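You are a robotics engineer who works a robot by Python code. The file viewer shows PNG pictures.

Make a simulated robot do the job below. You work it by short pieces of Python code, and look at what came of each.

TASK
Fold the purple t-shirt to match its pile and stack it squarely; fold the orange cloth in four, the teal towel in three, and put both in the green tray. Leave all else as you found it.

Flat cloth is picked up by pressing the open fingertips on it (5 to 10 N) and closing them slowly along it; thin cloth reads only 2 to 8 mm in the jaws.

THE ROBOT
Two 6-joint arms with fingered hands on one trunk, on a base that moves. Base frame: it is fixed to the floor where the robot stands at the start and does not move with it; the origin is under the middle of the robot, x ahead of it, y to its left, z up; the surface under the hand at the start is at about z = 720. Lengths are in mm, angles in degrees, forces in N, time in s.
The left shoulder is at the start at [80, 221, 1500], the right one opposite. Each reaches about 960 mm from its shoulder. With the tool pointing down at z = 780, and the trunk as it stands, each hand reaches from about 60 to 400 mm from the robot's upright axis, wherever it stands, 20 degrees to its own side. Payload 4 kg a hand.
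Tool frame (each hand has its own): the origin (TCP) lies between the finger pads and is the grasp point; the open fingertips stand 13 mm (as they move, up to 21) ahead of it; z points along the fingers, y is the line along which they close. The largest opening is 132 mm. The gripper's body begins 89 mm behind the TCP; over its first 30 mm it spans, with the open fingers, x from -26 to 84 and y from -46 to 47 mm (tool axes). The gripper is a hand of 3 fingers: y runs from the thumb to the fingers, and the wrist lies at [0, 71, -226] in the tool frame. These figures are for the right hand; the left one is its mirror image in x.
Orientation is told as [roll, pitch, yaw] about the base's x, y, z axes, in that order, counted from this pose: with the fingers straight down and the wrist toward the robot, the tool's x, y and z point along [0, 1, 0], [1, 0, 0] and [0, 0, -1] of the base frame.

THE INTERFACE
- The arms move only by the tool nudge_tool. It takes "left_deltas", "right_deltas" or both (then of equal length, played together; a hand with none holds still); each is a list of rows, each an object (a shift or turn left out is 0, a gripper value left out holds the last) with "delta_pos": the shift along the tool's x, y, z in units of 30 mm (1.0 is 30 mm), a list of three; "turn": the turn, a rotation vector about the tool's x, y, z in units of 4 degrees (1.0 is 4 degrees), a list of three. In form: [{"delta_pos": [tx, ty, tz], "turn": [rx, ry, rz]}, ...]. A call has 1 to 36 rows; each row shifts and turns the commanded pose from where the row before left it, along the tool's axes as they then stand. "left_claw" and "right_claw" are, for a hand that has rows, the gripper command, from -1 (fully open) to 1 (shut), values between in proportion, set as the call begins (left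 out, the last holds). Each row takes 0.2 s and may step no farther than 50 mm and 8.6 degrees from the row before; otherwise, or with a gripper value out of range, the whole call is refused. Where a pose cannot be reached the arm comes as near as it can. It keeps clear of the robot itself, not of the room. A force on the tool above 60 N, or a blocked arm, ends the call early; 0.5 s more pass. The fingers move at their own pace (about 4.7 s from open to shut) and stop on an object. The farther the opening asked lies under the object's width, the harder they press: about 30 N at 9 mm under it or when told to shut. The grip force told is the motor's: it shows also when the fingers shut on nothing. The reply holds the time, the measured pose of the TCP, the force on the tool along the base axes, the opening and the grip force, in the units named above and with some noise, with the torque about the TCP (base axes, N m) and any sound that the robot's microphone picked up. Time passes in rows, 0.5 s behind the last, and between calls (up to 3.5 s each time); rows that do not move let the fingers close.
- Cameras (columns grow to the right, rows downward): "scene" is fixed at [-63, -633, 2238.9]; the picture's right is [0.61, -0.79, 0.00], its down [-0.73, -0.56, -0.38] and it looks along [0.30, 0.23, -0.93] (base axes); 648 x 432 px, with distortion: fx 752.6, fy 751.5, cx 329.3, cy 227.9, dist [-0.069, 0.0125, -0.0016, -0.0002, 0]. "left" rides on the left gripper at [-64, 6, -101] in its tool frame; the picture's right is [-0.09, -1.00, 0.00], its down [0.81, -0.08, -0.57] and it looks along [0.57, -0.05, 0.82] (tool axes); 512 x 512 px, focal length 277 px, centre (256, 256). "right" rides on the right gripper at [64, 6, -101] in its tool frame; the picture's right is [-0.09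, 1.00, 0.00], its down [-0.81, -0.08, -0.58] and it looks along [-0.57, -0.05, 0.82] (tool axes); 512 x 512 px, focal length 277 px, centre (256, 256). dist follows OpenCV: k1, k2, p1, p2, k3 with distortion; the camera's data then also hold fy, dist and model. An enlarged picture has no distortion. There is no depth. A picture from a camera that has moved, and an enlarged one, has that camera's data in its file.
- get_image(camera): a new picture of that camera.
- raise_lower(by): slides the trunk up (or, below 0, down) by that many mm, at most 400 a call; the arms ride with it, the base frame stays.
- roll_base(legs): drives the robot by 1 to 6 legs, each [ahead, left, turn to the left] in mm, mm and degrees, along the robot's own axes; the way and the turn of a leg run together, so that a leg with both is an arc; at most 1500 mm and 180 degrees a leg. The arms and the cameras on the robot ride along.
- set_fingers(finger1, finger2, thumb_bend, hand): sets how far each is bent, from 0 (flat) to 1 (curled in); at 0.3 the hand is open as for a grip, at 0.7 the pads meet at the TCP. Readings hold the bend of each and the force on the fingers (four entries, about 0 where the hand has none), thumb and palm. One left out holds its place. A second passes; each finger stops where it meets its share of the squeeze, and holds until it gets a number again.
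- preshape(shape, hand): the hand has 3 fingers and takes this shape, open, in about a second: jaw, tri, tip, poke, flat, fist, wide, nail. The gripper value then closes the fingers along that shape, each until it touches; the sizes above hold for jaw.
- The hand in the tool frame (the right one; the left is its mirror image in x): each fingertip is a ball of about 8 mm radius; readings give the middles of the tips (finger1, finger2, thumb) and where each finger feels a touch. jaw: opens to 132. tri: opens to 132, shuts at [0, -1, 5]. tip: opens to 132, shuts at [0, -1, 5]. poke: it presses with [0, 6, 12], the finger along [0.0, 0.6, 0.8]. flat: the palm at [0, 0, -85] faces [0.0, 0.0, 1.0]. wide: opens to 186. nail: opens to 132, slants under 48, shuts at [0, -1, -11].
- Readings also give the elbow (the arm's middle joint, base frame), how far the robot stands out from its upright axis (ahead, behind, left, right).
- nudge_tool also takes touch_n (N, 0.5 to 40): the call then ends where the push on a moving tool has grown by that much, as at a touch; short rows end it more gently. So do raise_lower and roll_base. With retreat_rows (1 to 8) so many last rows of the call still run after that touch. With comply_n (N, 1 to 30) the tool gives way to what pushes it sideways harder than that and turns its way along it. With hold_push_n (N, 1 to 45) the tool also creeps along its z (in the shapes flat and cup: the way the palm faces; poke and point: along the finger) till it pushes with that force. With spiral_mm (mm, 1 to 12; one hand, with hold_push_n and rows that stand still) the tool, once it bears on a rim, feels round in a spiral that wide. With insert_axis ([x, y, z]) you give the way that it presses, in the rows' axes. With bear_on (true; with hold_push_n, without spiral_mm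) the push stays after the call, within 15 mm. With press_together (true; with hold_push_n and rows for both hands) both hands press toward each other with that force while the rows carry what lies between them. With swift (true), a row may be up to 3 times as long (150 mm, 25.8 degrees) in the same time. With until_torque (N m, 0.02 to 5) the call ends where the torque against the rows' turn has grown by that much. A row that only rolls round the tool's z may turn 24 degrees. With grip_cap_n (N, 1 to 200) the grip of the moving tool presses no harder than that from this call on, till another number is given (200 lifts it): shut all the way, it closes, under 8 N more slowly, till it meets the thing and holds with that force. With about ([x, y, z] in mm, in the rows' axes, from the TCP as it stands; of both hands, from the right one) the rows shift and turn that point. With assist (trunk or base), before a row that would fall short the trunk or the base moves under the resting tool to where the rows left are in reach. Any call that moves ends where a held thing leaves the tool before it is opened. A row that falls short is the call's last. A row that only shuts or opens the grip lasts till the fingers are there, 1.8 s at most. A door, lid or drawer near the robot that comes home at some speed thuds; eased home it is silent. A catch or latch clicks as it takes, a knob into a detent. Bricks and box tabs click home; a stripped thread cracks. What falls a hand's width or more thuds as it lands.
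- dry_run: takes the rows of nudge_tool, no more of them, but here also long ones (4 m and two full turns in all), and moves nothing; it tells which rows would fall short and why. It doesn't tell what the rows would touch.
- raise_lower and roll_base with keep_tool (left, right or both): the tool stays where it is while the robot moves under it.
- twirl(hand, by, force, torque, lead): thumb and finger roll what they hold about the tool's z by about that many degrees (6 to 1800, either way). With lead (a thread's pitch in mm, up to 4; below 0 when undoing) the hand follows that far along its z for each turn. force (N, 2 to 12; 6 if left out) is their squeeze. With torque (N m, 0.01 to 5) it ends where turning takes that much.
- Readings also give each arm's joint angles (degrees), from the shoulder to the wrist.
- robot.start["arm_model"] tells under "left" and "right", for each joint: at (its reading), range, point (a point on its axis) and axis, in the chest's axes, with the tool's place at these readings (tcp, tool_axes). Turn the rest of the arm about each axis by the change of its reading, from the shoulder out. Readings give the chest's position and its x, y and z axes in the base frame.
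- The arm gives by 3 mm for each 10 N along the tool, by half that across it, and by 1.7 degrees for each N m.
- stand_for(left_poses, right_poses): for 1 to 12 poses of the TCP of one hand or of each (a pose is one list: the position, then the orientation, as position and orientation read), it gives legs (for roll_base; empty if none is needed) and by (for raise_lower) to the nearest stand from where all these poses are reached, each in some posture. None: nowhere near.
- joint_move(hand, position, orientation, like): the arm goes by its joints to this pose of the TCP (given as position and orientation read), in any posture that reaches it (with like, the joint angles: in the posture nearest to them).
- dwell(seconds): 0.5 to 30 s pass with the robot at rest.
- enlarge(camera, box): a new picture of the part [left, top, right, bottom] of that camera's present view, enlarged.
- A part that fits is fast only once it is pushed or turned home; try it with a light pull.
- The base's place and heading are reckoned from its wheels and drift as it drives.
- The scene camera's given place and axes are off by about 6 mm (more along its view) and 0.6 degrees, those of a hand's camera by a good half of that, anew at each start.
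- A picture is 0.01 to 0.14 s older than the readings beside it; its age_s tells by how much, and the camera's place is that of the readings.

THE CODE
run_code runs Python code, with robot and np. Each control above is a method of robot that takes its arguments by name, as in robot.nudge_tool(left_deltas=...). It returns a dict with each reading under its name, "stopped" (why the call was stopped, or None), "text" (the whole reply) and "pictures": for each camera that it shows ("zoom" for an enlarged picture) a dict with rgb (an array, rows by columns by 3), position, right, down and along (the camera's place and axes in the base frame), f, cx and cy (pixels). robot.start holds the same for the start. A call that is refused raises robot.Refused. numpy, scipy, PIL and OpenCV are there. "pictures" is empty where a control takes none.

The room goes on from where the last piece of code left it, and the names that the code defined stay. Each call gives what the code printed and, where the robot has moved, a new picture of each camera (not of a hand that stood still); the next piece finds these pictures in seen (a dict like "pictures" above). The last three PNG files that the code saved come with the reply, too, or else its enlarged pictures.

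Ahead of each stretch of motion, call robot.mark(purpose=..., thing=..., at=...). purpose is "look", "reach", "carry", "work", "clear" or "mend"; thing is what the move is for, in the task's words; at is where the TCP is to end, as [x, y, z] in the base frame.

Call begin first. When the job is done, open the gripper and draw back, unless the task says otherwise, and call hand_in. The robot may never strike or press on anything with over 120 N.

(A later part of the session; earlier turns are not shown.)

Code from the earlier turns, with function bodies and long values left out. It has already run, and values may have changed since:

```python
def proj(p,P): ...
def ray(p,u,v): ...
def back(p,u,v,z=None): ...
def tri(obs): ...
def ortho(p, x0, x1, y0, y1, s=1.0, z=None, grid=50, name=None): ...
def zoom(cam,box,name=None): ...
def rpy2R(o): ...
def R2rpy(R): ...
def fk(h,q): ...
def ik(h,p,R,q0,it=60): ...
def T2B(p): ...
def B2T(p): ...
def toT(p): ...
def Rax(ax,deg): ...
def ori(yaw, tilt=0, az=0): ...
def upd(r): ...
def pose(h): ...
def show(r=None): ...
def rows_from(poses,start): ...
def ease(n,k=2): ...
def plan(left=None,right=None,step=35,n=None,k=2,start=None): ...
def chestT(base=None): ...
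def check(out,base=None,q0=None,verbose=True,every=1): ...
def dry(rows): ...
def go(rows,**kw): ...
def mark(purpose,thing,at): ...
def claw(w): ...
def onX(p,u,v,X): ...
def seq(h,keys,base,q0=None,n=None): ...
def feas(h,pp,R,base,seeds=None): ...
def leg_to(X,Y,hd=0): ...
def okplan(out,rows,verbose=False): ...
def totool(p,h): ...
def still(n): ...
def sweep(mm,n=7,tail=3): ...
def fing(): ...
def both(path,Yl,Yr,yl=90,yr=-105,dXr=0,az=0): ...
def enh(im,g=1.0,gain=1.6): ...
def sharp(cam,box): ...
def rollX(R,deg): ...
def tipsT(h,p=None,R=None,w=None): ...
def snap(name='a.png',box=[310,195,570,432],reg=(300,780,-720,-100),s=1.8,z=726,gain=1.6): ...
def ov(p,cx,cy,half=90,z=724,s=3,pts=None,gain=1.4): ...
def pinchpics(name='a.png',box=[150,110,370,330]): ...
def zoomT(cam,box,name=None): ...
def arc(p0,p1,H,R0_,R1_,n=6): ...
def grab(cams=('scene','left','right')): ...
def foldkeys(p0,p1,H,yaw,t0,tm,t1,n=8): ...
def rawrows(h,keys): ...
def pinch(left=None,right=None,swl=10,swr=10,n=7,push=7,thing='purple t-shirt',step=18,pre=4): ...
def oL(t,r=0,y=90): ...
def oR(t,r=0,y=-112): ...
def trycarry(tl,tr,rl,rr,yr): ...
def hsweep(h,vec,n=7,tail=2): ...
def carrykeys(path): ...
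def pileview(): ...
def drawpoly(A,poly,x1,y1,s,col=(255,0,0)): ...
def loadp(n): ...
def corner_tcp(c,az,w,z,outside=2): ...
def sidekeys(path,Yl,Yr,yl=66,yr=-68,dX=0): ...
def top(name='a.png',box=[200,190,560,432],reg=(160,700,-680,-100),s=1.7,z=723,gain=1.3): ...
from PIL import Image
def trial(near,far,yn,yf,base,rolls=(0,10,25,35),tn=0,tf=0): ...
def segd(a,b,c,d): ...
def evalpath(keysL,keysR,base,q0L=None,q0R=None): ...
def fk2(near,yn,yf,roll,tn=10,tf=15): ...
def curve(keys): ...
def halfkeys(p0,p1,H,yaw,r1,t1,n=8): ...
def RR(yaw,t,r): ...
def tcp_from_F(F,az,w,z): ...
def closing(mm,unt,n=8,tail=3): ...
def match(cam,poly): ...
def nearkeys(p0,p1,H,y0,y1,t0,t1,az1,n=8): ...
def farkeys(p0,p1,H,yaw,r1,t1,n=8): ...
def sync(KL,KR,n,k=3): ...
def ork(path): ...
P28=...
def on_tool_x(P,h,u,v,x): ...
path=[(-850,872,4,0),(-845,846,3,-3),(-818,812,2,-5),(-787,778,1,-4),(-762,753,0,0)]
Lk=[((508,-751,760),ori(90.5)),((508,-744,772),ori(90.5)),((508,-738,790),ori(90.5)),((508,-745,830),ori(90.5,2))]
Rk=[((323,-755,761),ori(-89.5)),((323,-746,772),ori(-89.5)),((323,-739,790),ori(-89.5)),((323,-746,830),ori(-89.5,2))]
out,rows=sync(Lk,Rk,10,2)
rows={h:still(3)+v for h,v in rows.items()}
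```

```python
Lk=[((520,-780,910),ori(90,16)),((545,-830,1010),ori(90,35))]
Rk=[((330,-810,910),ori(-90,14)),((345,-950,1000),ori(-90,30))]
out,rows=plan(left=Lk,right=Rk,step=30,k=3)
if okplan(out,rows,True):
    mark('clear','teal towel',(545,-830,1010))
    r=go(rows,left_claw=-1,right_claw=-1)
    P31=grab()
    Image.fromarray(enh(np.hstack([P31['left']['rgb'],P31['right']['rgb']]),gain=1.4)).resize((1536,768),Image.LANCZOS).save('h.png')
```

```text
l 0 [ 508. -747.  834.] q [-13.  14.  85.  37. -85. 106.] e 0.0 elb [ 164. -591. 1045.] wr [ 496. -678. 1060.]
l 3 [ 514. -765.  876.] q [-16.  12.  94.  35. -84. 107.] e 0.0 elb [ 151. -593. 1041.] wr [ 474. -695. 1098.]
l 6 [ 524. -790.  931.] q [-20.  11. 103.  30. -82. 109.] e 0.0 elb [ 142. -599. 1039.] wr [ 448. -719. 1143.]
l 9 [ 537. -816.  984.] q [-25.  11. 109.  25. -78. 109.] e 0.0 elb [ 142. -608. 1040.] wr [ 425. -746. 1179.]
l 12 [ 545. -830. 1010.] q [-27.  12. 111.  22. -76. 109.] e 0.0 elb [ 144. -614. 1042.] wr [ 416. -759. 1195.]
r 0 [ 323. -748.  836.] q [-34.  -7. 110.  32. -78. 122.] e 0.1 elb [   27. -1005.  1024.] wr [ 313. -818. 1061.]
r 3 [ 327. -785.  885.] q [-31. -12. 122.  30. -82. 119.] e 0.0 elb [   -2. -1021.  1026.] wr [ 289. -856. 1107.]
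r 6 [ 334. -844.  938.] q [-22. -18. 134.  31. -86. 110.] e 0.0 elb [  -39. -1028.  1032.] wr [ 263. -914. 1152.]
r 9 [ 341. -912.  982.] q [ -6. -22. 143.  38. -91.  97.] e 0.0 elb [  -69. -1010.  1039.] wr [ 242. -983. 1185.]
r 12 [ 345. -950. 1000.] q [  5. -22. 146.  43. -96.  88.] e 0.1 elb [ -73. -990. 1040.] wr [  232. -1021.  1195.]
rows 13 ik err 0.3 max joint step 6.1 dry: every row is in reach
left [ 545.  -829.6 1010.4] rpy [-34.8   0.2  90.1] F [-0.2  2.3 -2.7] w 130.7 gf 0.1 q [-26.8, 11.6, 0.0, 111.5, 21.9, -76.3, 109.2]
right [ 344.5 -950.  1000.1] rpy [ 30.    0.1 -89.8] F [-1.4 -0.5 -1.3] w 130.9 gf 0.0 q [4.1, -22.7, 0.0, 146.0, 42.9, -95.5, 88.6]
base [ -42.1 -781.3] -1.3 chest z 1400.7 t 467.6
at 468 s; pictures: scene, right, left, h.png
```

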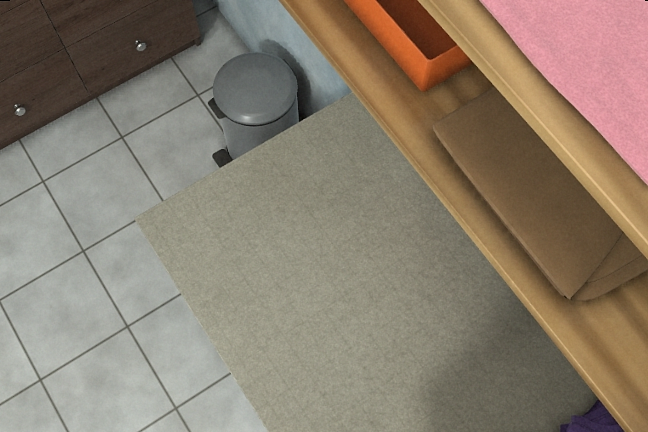

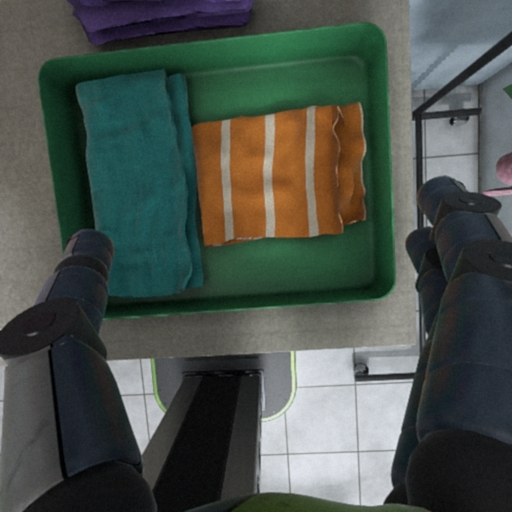

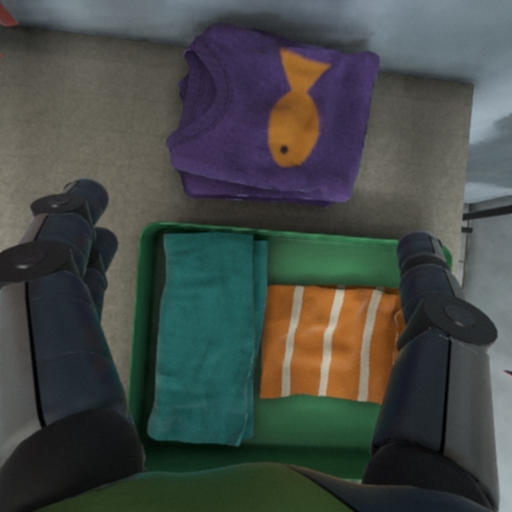

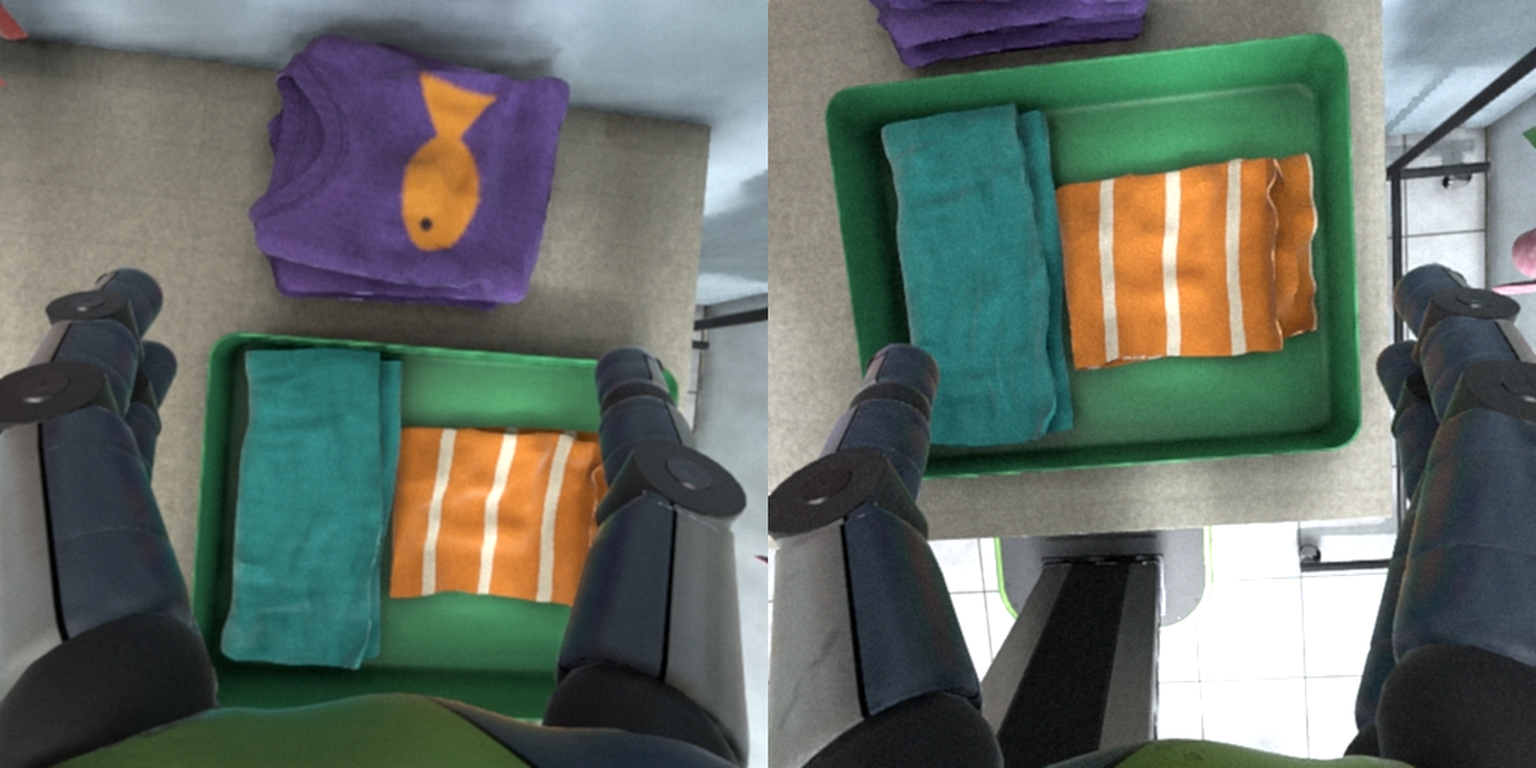

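```python
zo=zoomT('right',[180,70,390,280]);zt=zoomT('right',[40,55,290,305]);zp=zoomT('left',[150,0,400,250])
Image.fromarray(enh(ortho(zo,300,540,-1120,-840,3.5,z=738,grid=25),gain=1.4)).save('a.png')
Image.fromarray(np.hstack([enh(ortho(zp,590,870,-1000,-680,2.3,z=zz,grid=25),gain=1.8) for zz in(790,)]+[enh(ortho(zp,590,870,-1000,-680,2.3,z=740,grid=25),gain=1.8)])).save('b.png')
Image.fromarray(enh(ortho(zt,240,590,-900,-690,2.6,z=740,grid=25),gain=1.6)).save('c.png')
print(zo['position'],zp['position'])
```

```text
[ 350.08514358 -956.04750522 1119.6       ] [ 540.82085884 -823.55095085 1129.9       ]
at 468 s; pictures: a.png, b.png, c.png
```

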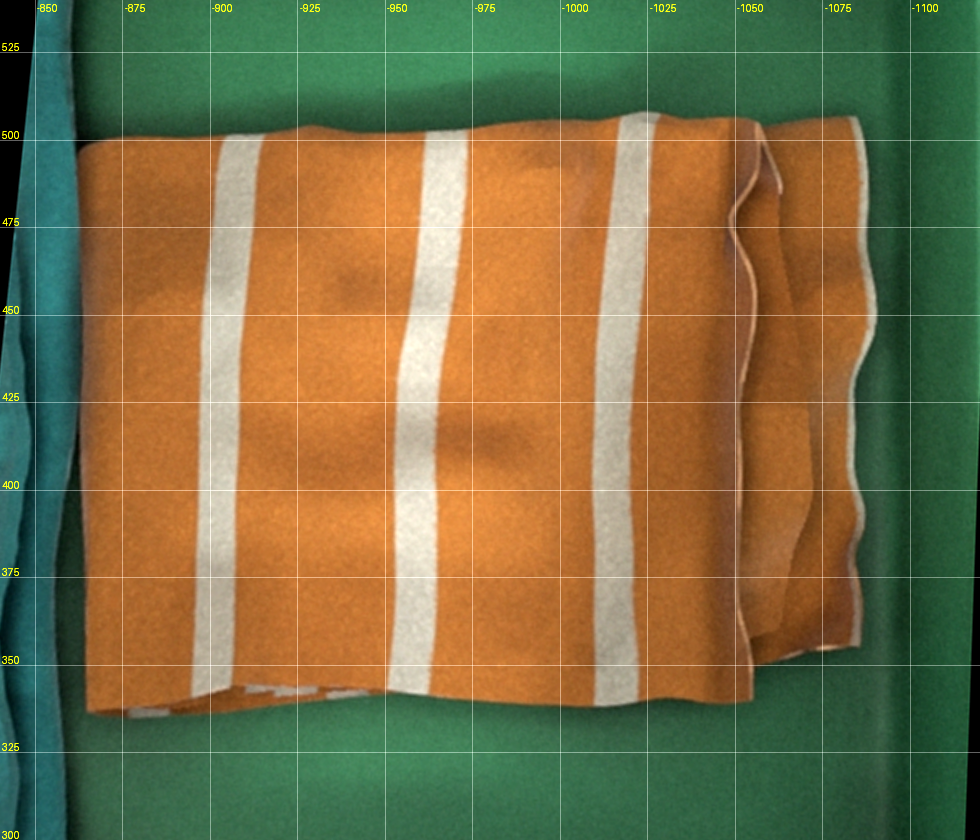

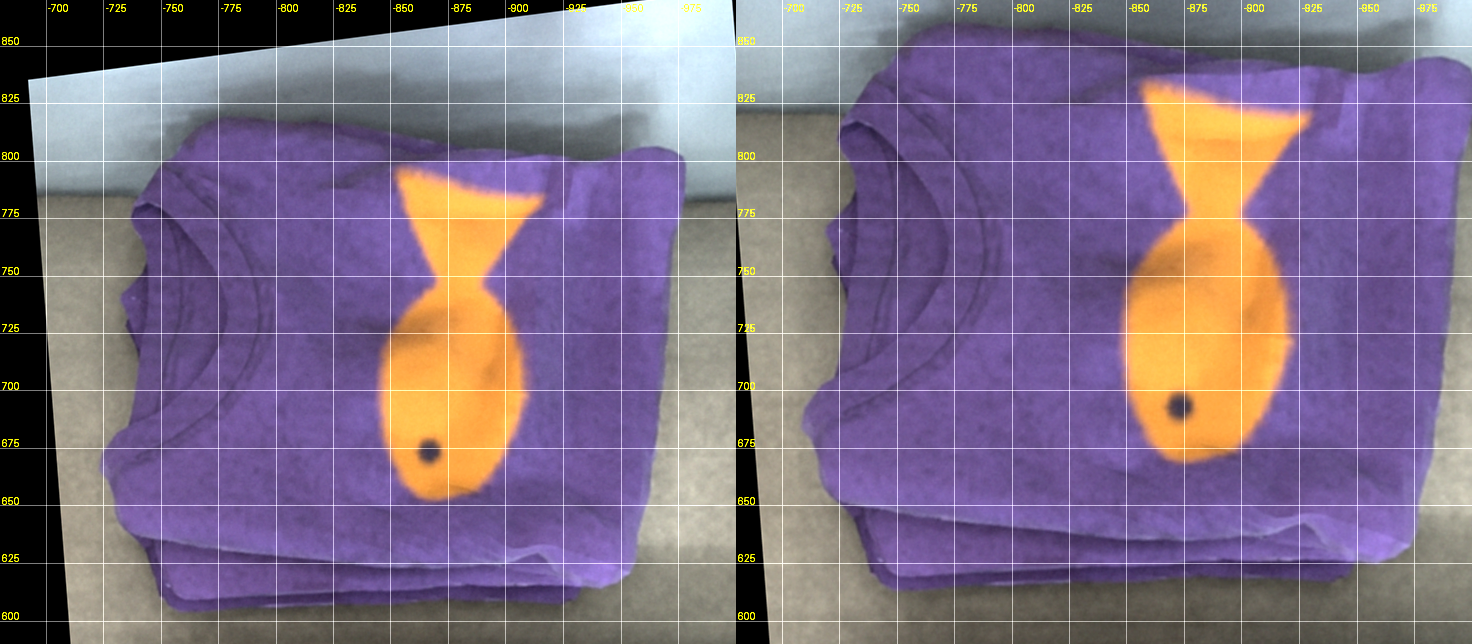

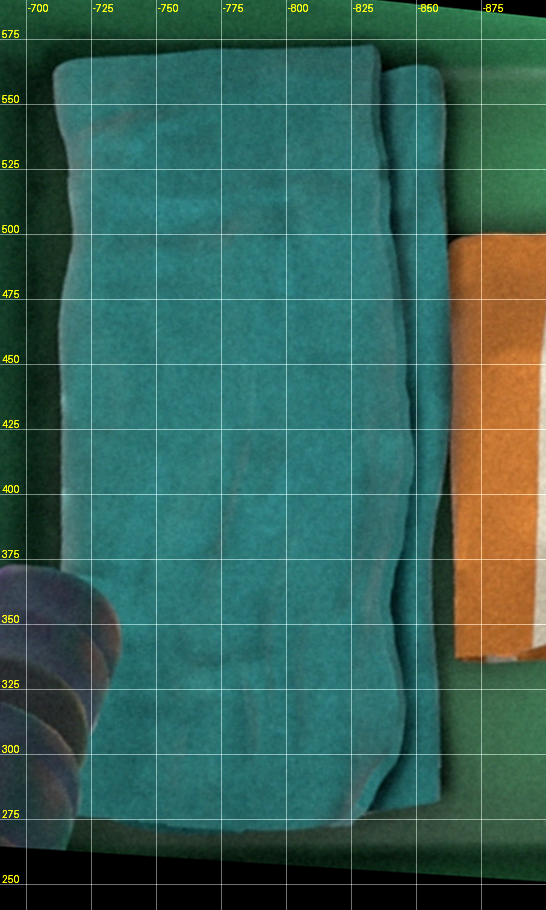

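```python
Rk=[((385,-965,890),ori(-120,14)),((416,-978,790),ori(-146,2)),((420,-980,760),ori(-150,0)),((420,-980,743.5),ori(-150,0))]
out,rows=plan(right=Rk,step=28,k=4)
if okplan(out,rows,True):
    mark('mend','orange cloth',(420,-1006,743.5))
    r=go(rows,right_claw=claw(96))
    Pa=grab()
    r=go({'right':hsweep('right',[0,-26,0],6,1)})
    Pb=grab()
    za=zoomT('left',[230,250,450,470])
    Image.fromarray(enh(np.hstack([Pa['right']['rgb'],Pb['right']['rgb']]),gain=1.4)).resize((1536,768),Image.LANCZOS).save('h.png')
    Image.fromarray(np.hstack([enh(ortho(Q['right'],300,540,-1120,-840,2.5,z=735,grid=25),gain=1.4) for Q in(Pa,Pb)])).save('a.png')
    Image.fromarray(np.hstack([enh(ortho(Q['left'],300,540,-1120,-840,2.5,z=738,grid=25),gain=1.4) for Q in(P31,Pb)])).save('b.png')
```

```text
r 0 [ 346. -951.  996.] q [  4. -22. 145.  43. -95.  89.] e 0.0 elb [ -73. -991. 1039.] wr [  234. -1021.  1192.]
r 3 [ 359. -955.  962.] q [  4. -21. 139.  41. -89.  97.] e 0.0 elb [ -65. -992. 1037.] wr [  254. -1021.  1163.]
r 6 [ 381. -963.  902.] q [  4. -18. 127.  38. -79. 110.] e 0.0 elb [ -44. -994. 1032.] wr [  289. -1025.  1111.]
r 9 [ 402. -972.  841.] q [  3. -14. 115.  32. -69. 124.] e 0.0 elb [ -19. -998. 1028.] wr [  323. -1021.  1059.]
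r 12 [ 418. -979.  777.] q [  1.  -9. 101.  25. -59. 138.] e 0.0 elb [   11. -1000.  1025.] wr [  354. -1017.  1001.]
r 15 [ 420. -980.  744.] q [  1.  -8.  95.  25. -54. 139.] e 0.1 elb [   19. -1001.  1024.] wr [  359. -1015.   969.]
rows 16 ik err 0.2 max joint step 5.4 dry: every row is in reach
left [ 545.1 -829.7 1010.3] rpy [-34.8   0.2  90.1] F [-0.2  2.5 -2.7] w 130.7 gf 0.1 q [-26.8, 11.6, 0.0, 111.6, 21.9, -76.3, 109.2]
right [ 420.3 -980.7  744.2] rpy [ 0.0e+00 -1.0e-01 -1.5e+02] F [ 0.7 -0.3  0.8] w 95.0 gf 0.1 q [1.1, -8.3, 0.0, 95.7, 24.8, -54.7, 139.1]
base [ -42.1 -781.3] -1.3 chest z 1400.7 t 471.3
left [ 545.1 -829.8 1010.3] rpy [-34.8   0.2  90.1] F [-0.2  2.3 -2.6] w 130.7 gf 0.1 q [-26.8, 11.6, 0.0, 111.6, 21.9, -76.3, 109.2]
right [  420.8 -1007.3   744.4] rpy [   0.    0. -150.] F [0.2 0.5 0.1] w 94.6 gf 0.1 q [5.7, -7.9, 0.0, 95.3, 27.5, -56.7, 134.0]
base [ -42.1 -781.3] -1.3 chest z 1400.7 t 472.9
at 473 s; pictures: scene, right, h.png, a.png, b.png
```

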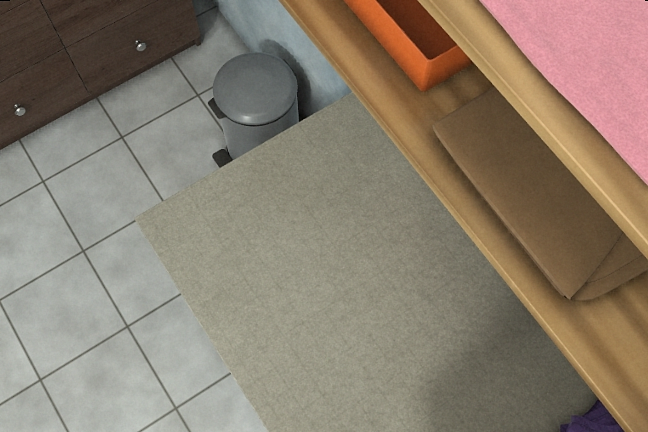

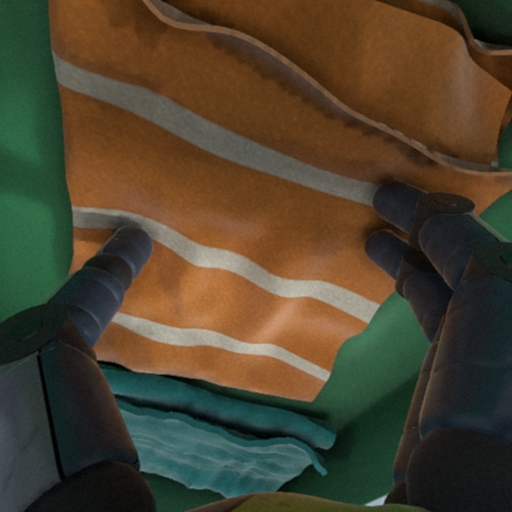

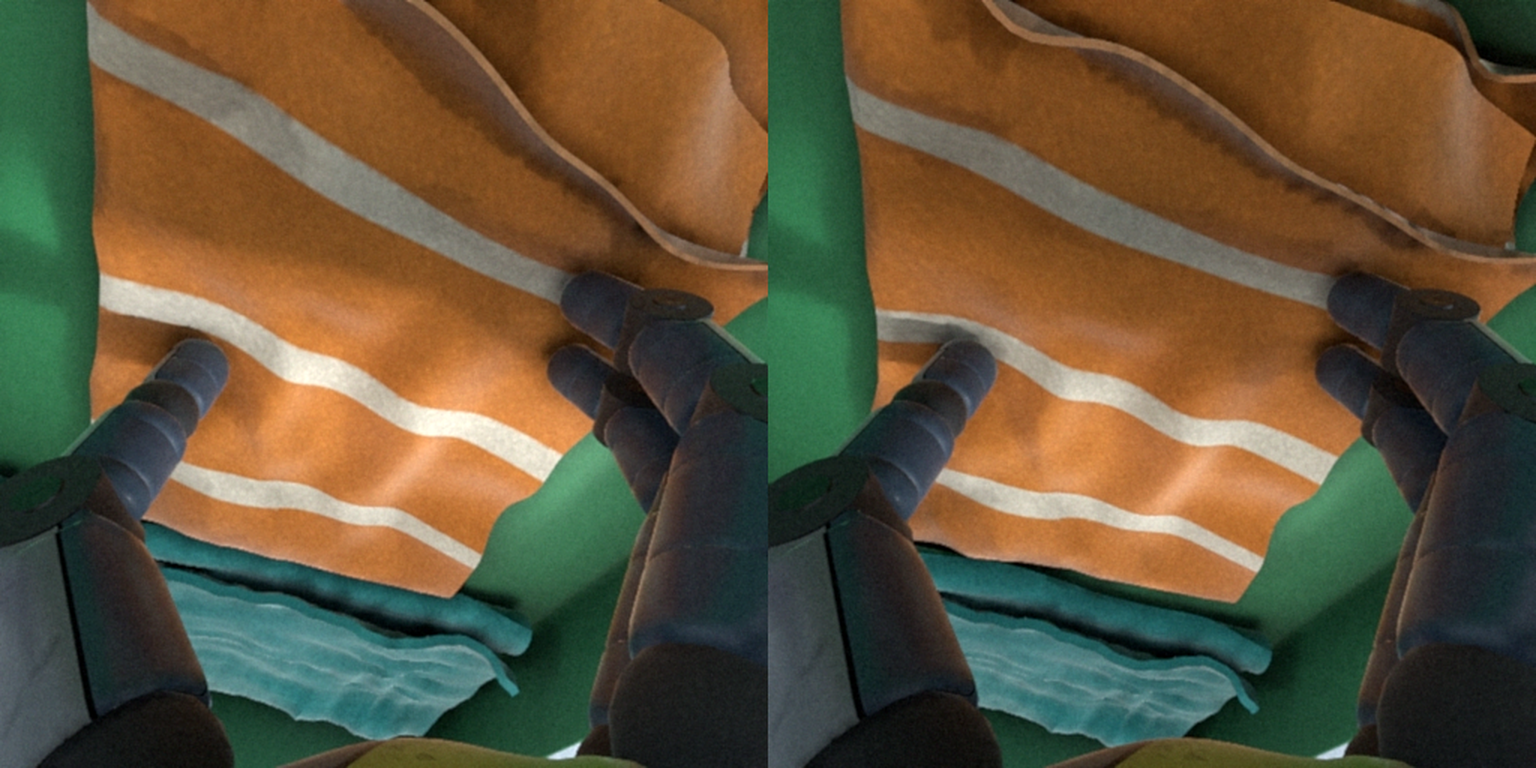

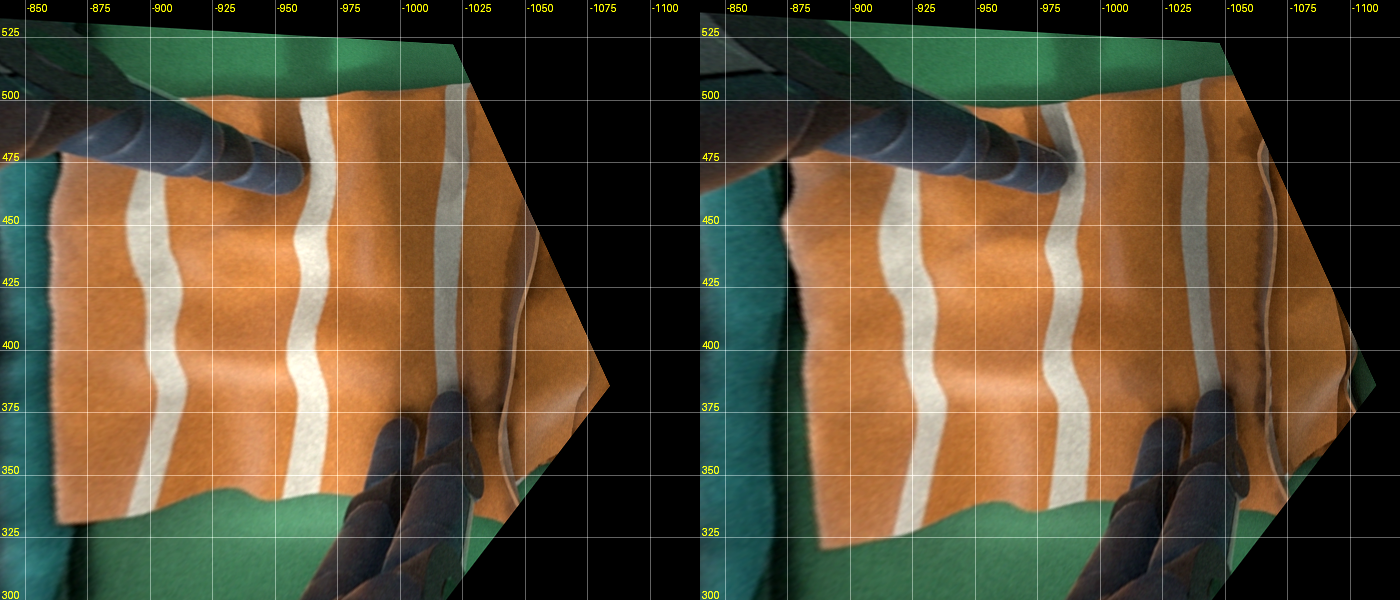

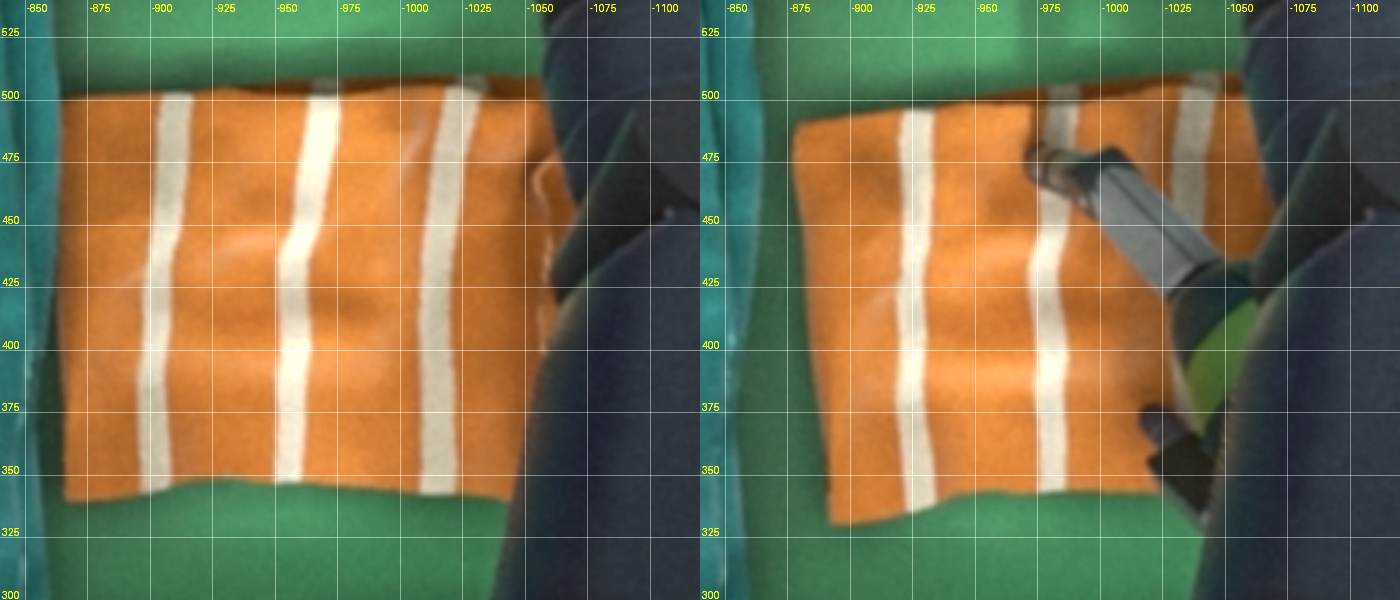

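```python
z1=zoomT('right',[330,0,512,200]);z2=zoomT('left',[330,260,470,420])
Image.fromarray(enh(np.hstack([z1['rgb'],z2['rgb']]),gain=1.7)).save('a.png')
Image.fromarray(enh(Pb['left']['rgb'],gain=1.4)).resize((1024,1024),Image.LANCZOS).save('b.png')
```

```text
at 473 s; pictures: a.png, b.png
```

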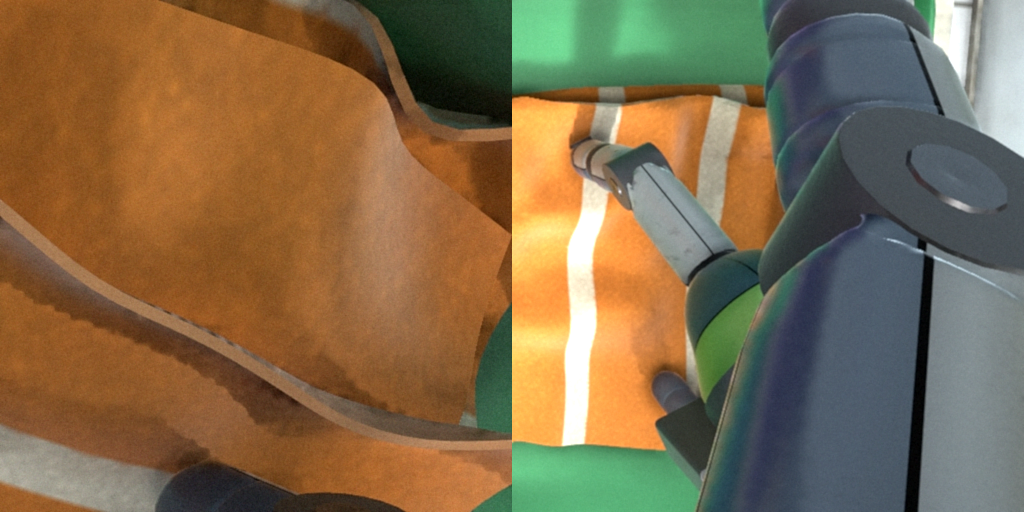

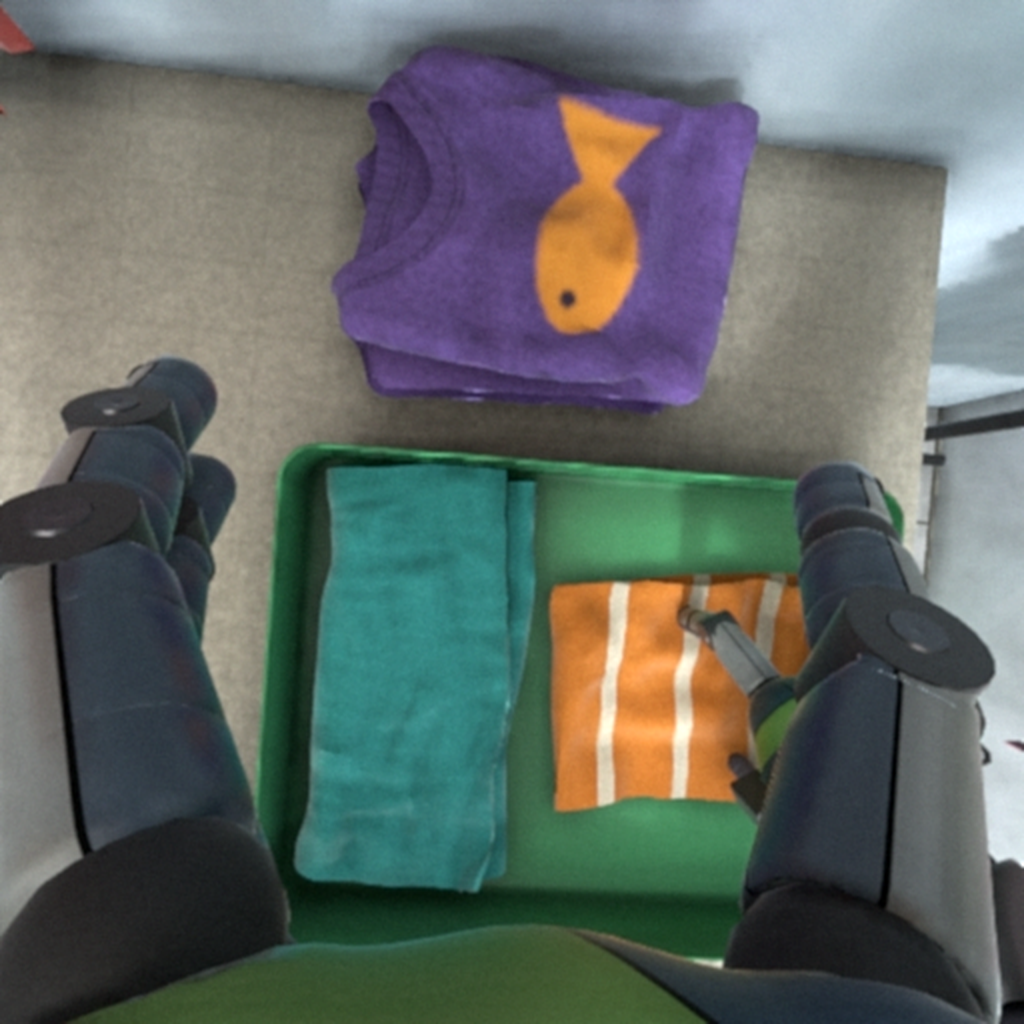

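```python
Rk=[((420,-1007,785),ori(-150,0)),((395,-985,880),ori(-128,12)),((360,-965,985),ori(-100,28))]
Lk=[((535,-825,1010),ori(90,33)),((515,-815,1008),ori(90,30)),((490,-800,1005),ori(90,28))]
out,rows=plan(right=Rk,step=30,k=3)
if okplan(out,rows):
    mark('clear','orange cloth',(360,-965,985))
    r=go(rows,right_claw=-1)
    P32=grab()
    zo=zoomT('right',[150,50,420,320])
    Image.fromarray(enh(ortho(zo,290,540,-1130,-840,3.3,z=738,grid=25),gain=1.4)).save('a.png')
```

```text
rows 13 ik err 0.2 max joint step 5.8 dry: every row is in reach
left [ 545.3 -829.7 1010.3] rpy [-34.8   0.2  90.1] F [-0.1  2.5 -2.7] w 130.7 gf 0.0 q [-26.8, 11.6, 0.0, 111.5, 21.9, -76.3, 109.2]
right [ 359.6 -964.2  984. ] rpy [ 27.7   4.4 -99.1] F [-1.5 -0.8 -1.2] w 132.0 gf 0.1 q [6.9, -22.1, 0.0, 142.3, 43.4, -89.8, 93.8]
base [ -42.1 -781.3] -1.3 chest z 1400.7 t 475.9
at 476 s; pictures: scene, right, a.png
```

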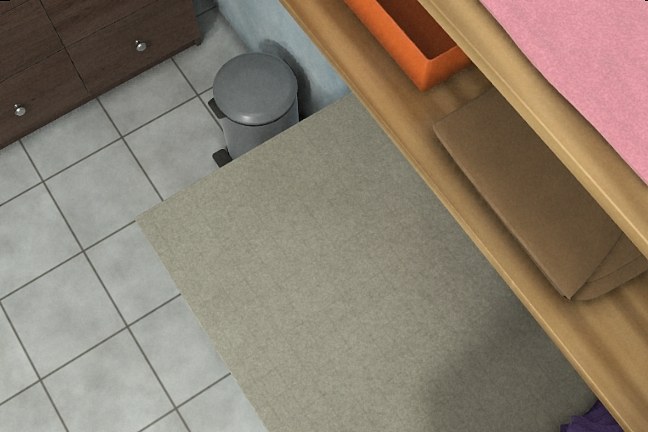

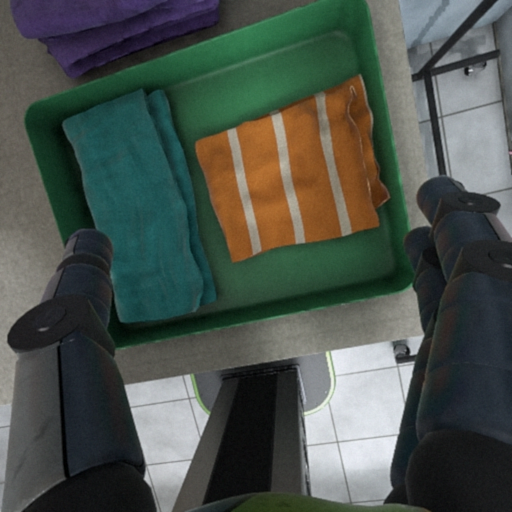

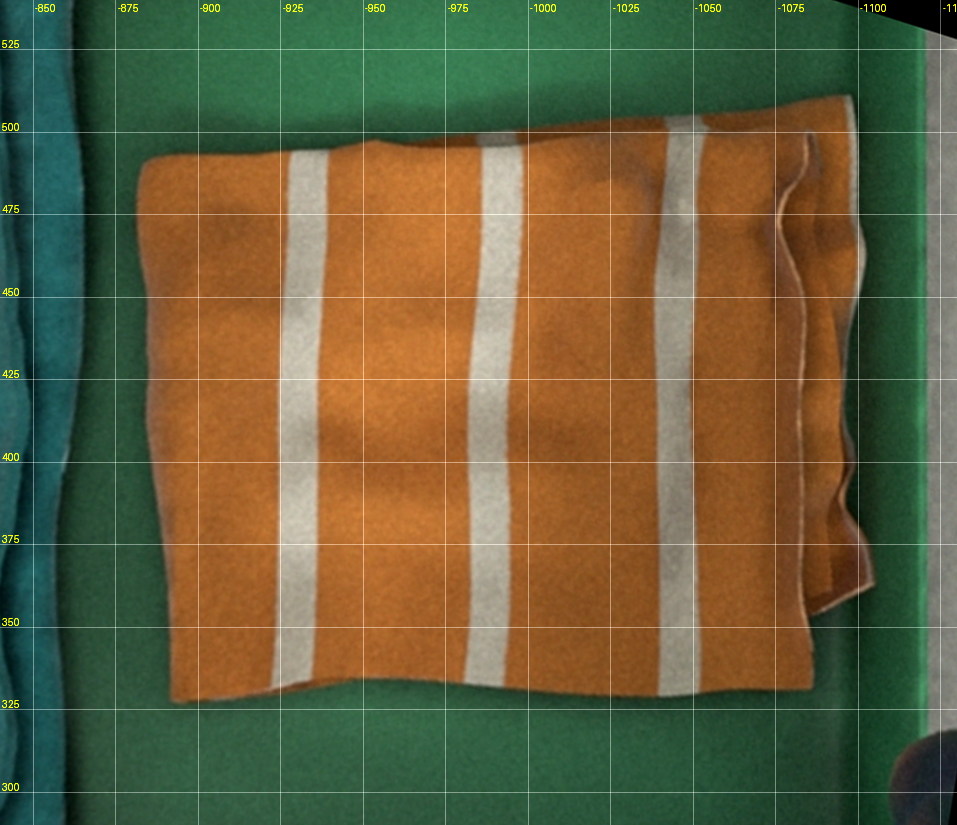

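```python
mark('clear','teal towel and orange cloth',(345,-825,1010))
r=upd(robot.roll_base(legs=[[-200,0,0]])); show(r); print(r['stopped'])
P33=grab()
Image.fromarray(enh(np.hstack([P33['left']['rgb'],P33['right']['rgb']]),gain=1.3)).resize((1536,768),Image.LANCZOS).save('h.png')
```

```text
left [ 348.9 -821.  1010.4] rpy [-35.    0.2  90.6] F [ 0.1  1.9 -3. ] w 130.7 gf 0.1 q [-26.8, 11.5, 0.0, 111.6, 21.8, -76.1, 109.0]
right [ 164.1 -957.5  983.9] rpy [ 27.7   4.4 -98.7] F [-1.8 -0.9 -1.1] w 132.0 gf 0.1 q [6.8, -22.1, 0.0, 142.3, 43.3, -89.8, 93.8]
base [-239.5 -775.3] -0.5 chest z 1400.7 t 478.4
None
at 478 s; pictures: scene, right, left, h.png
```

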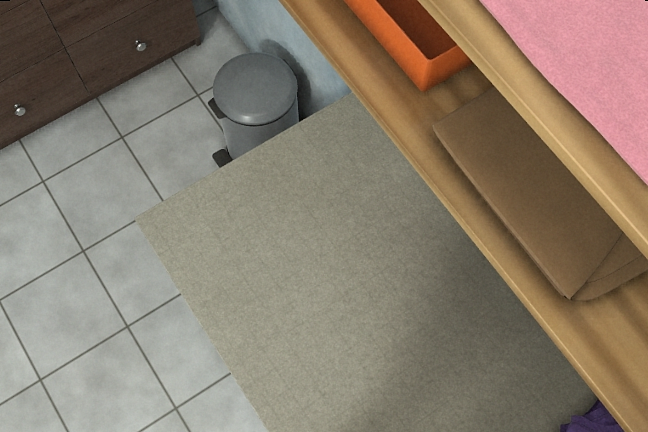

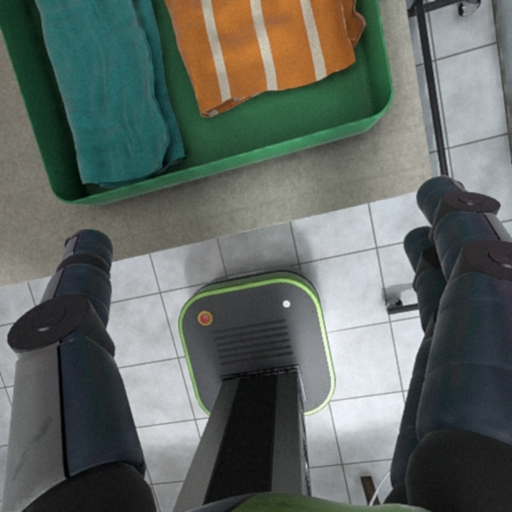

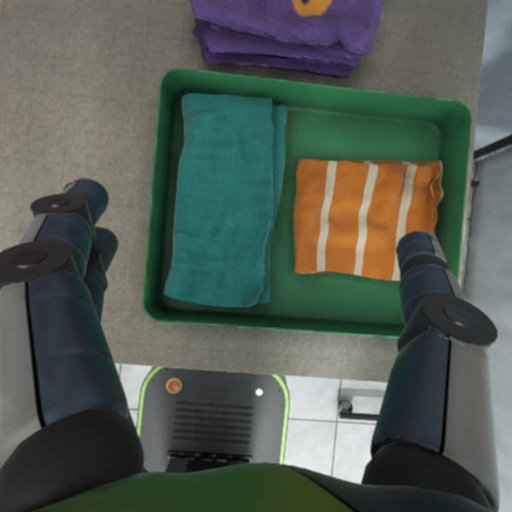

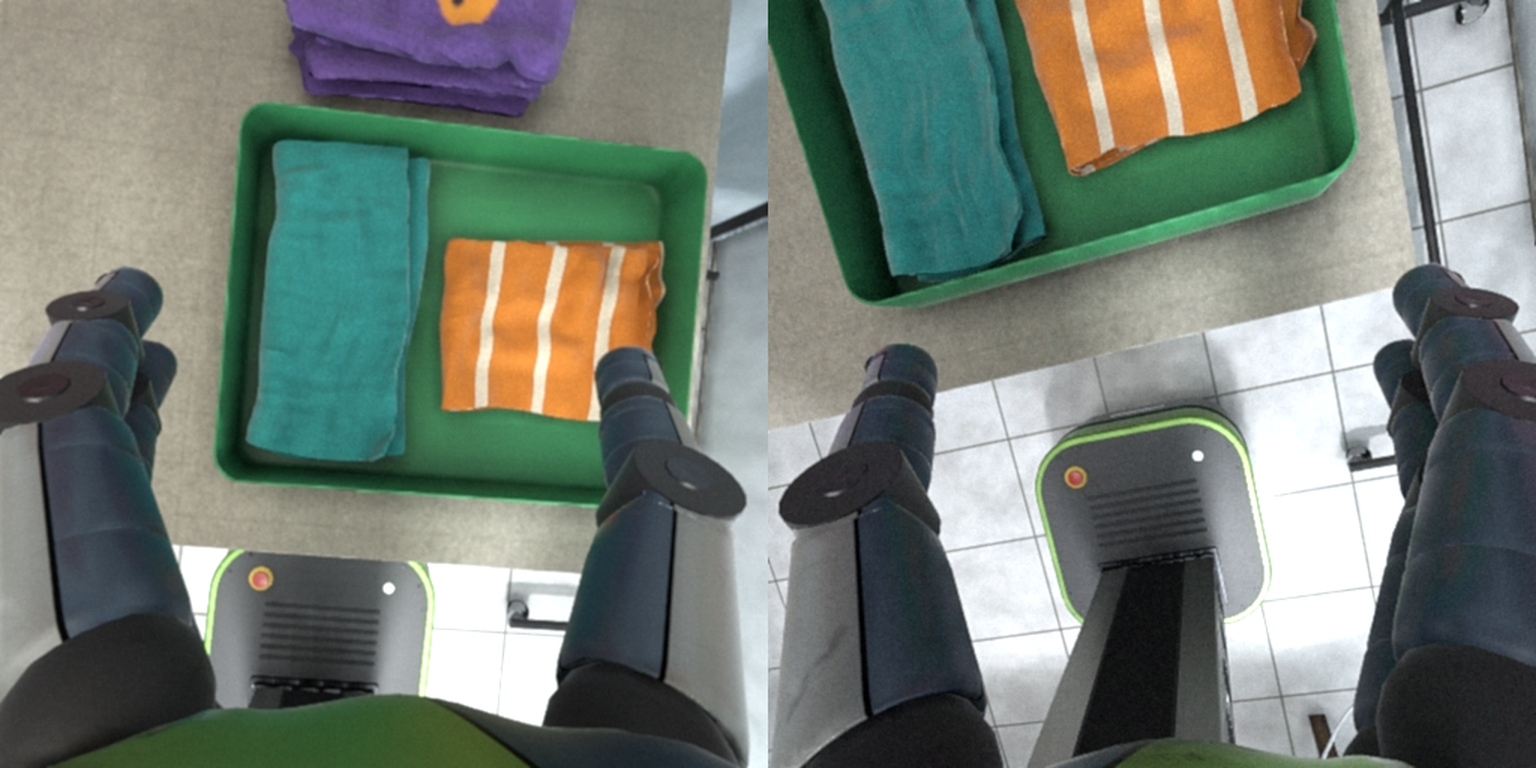

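Request:
hand_in()

```text
Handed in.
```

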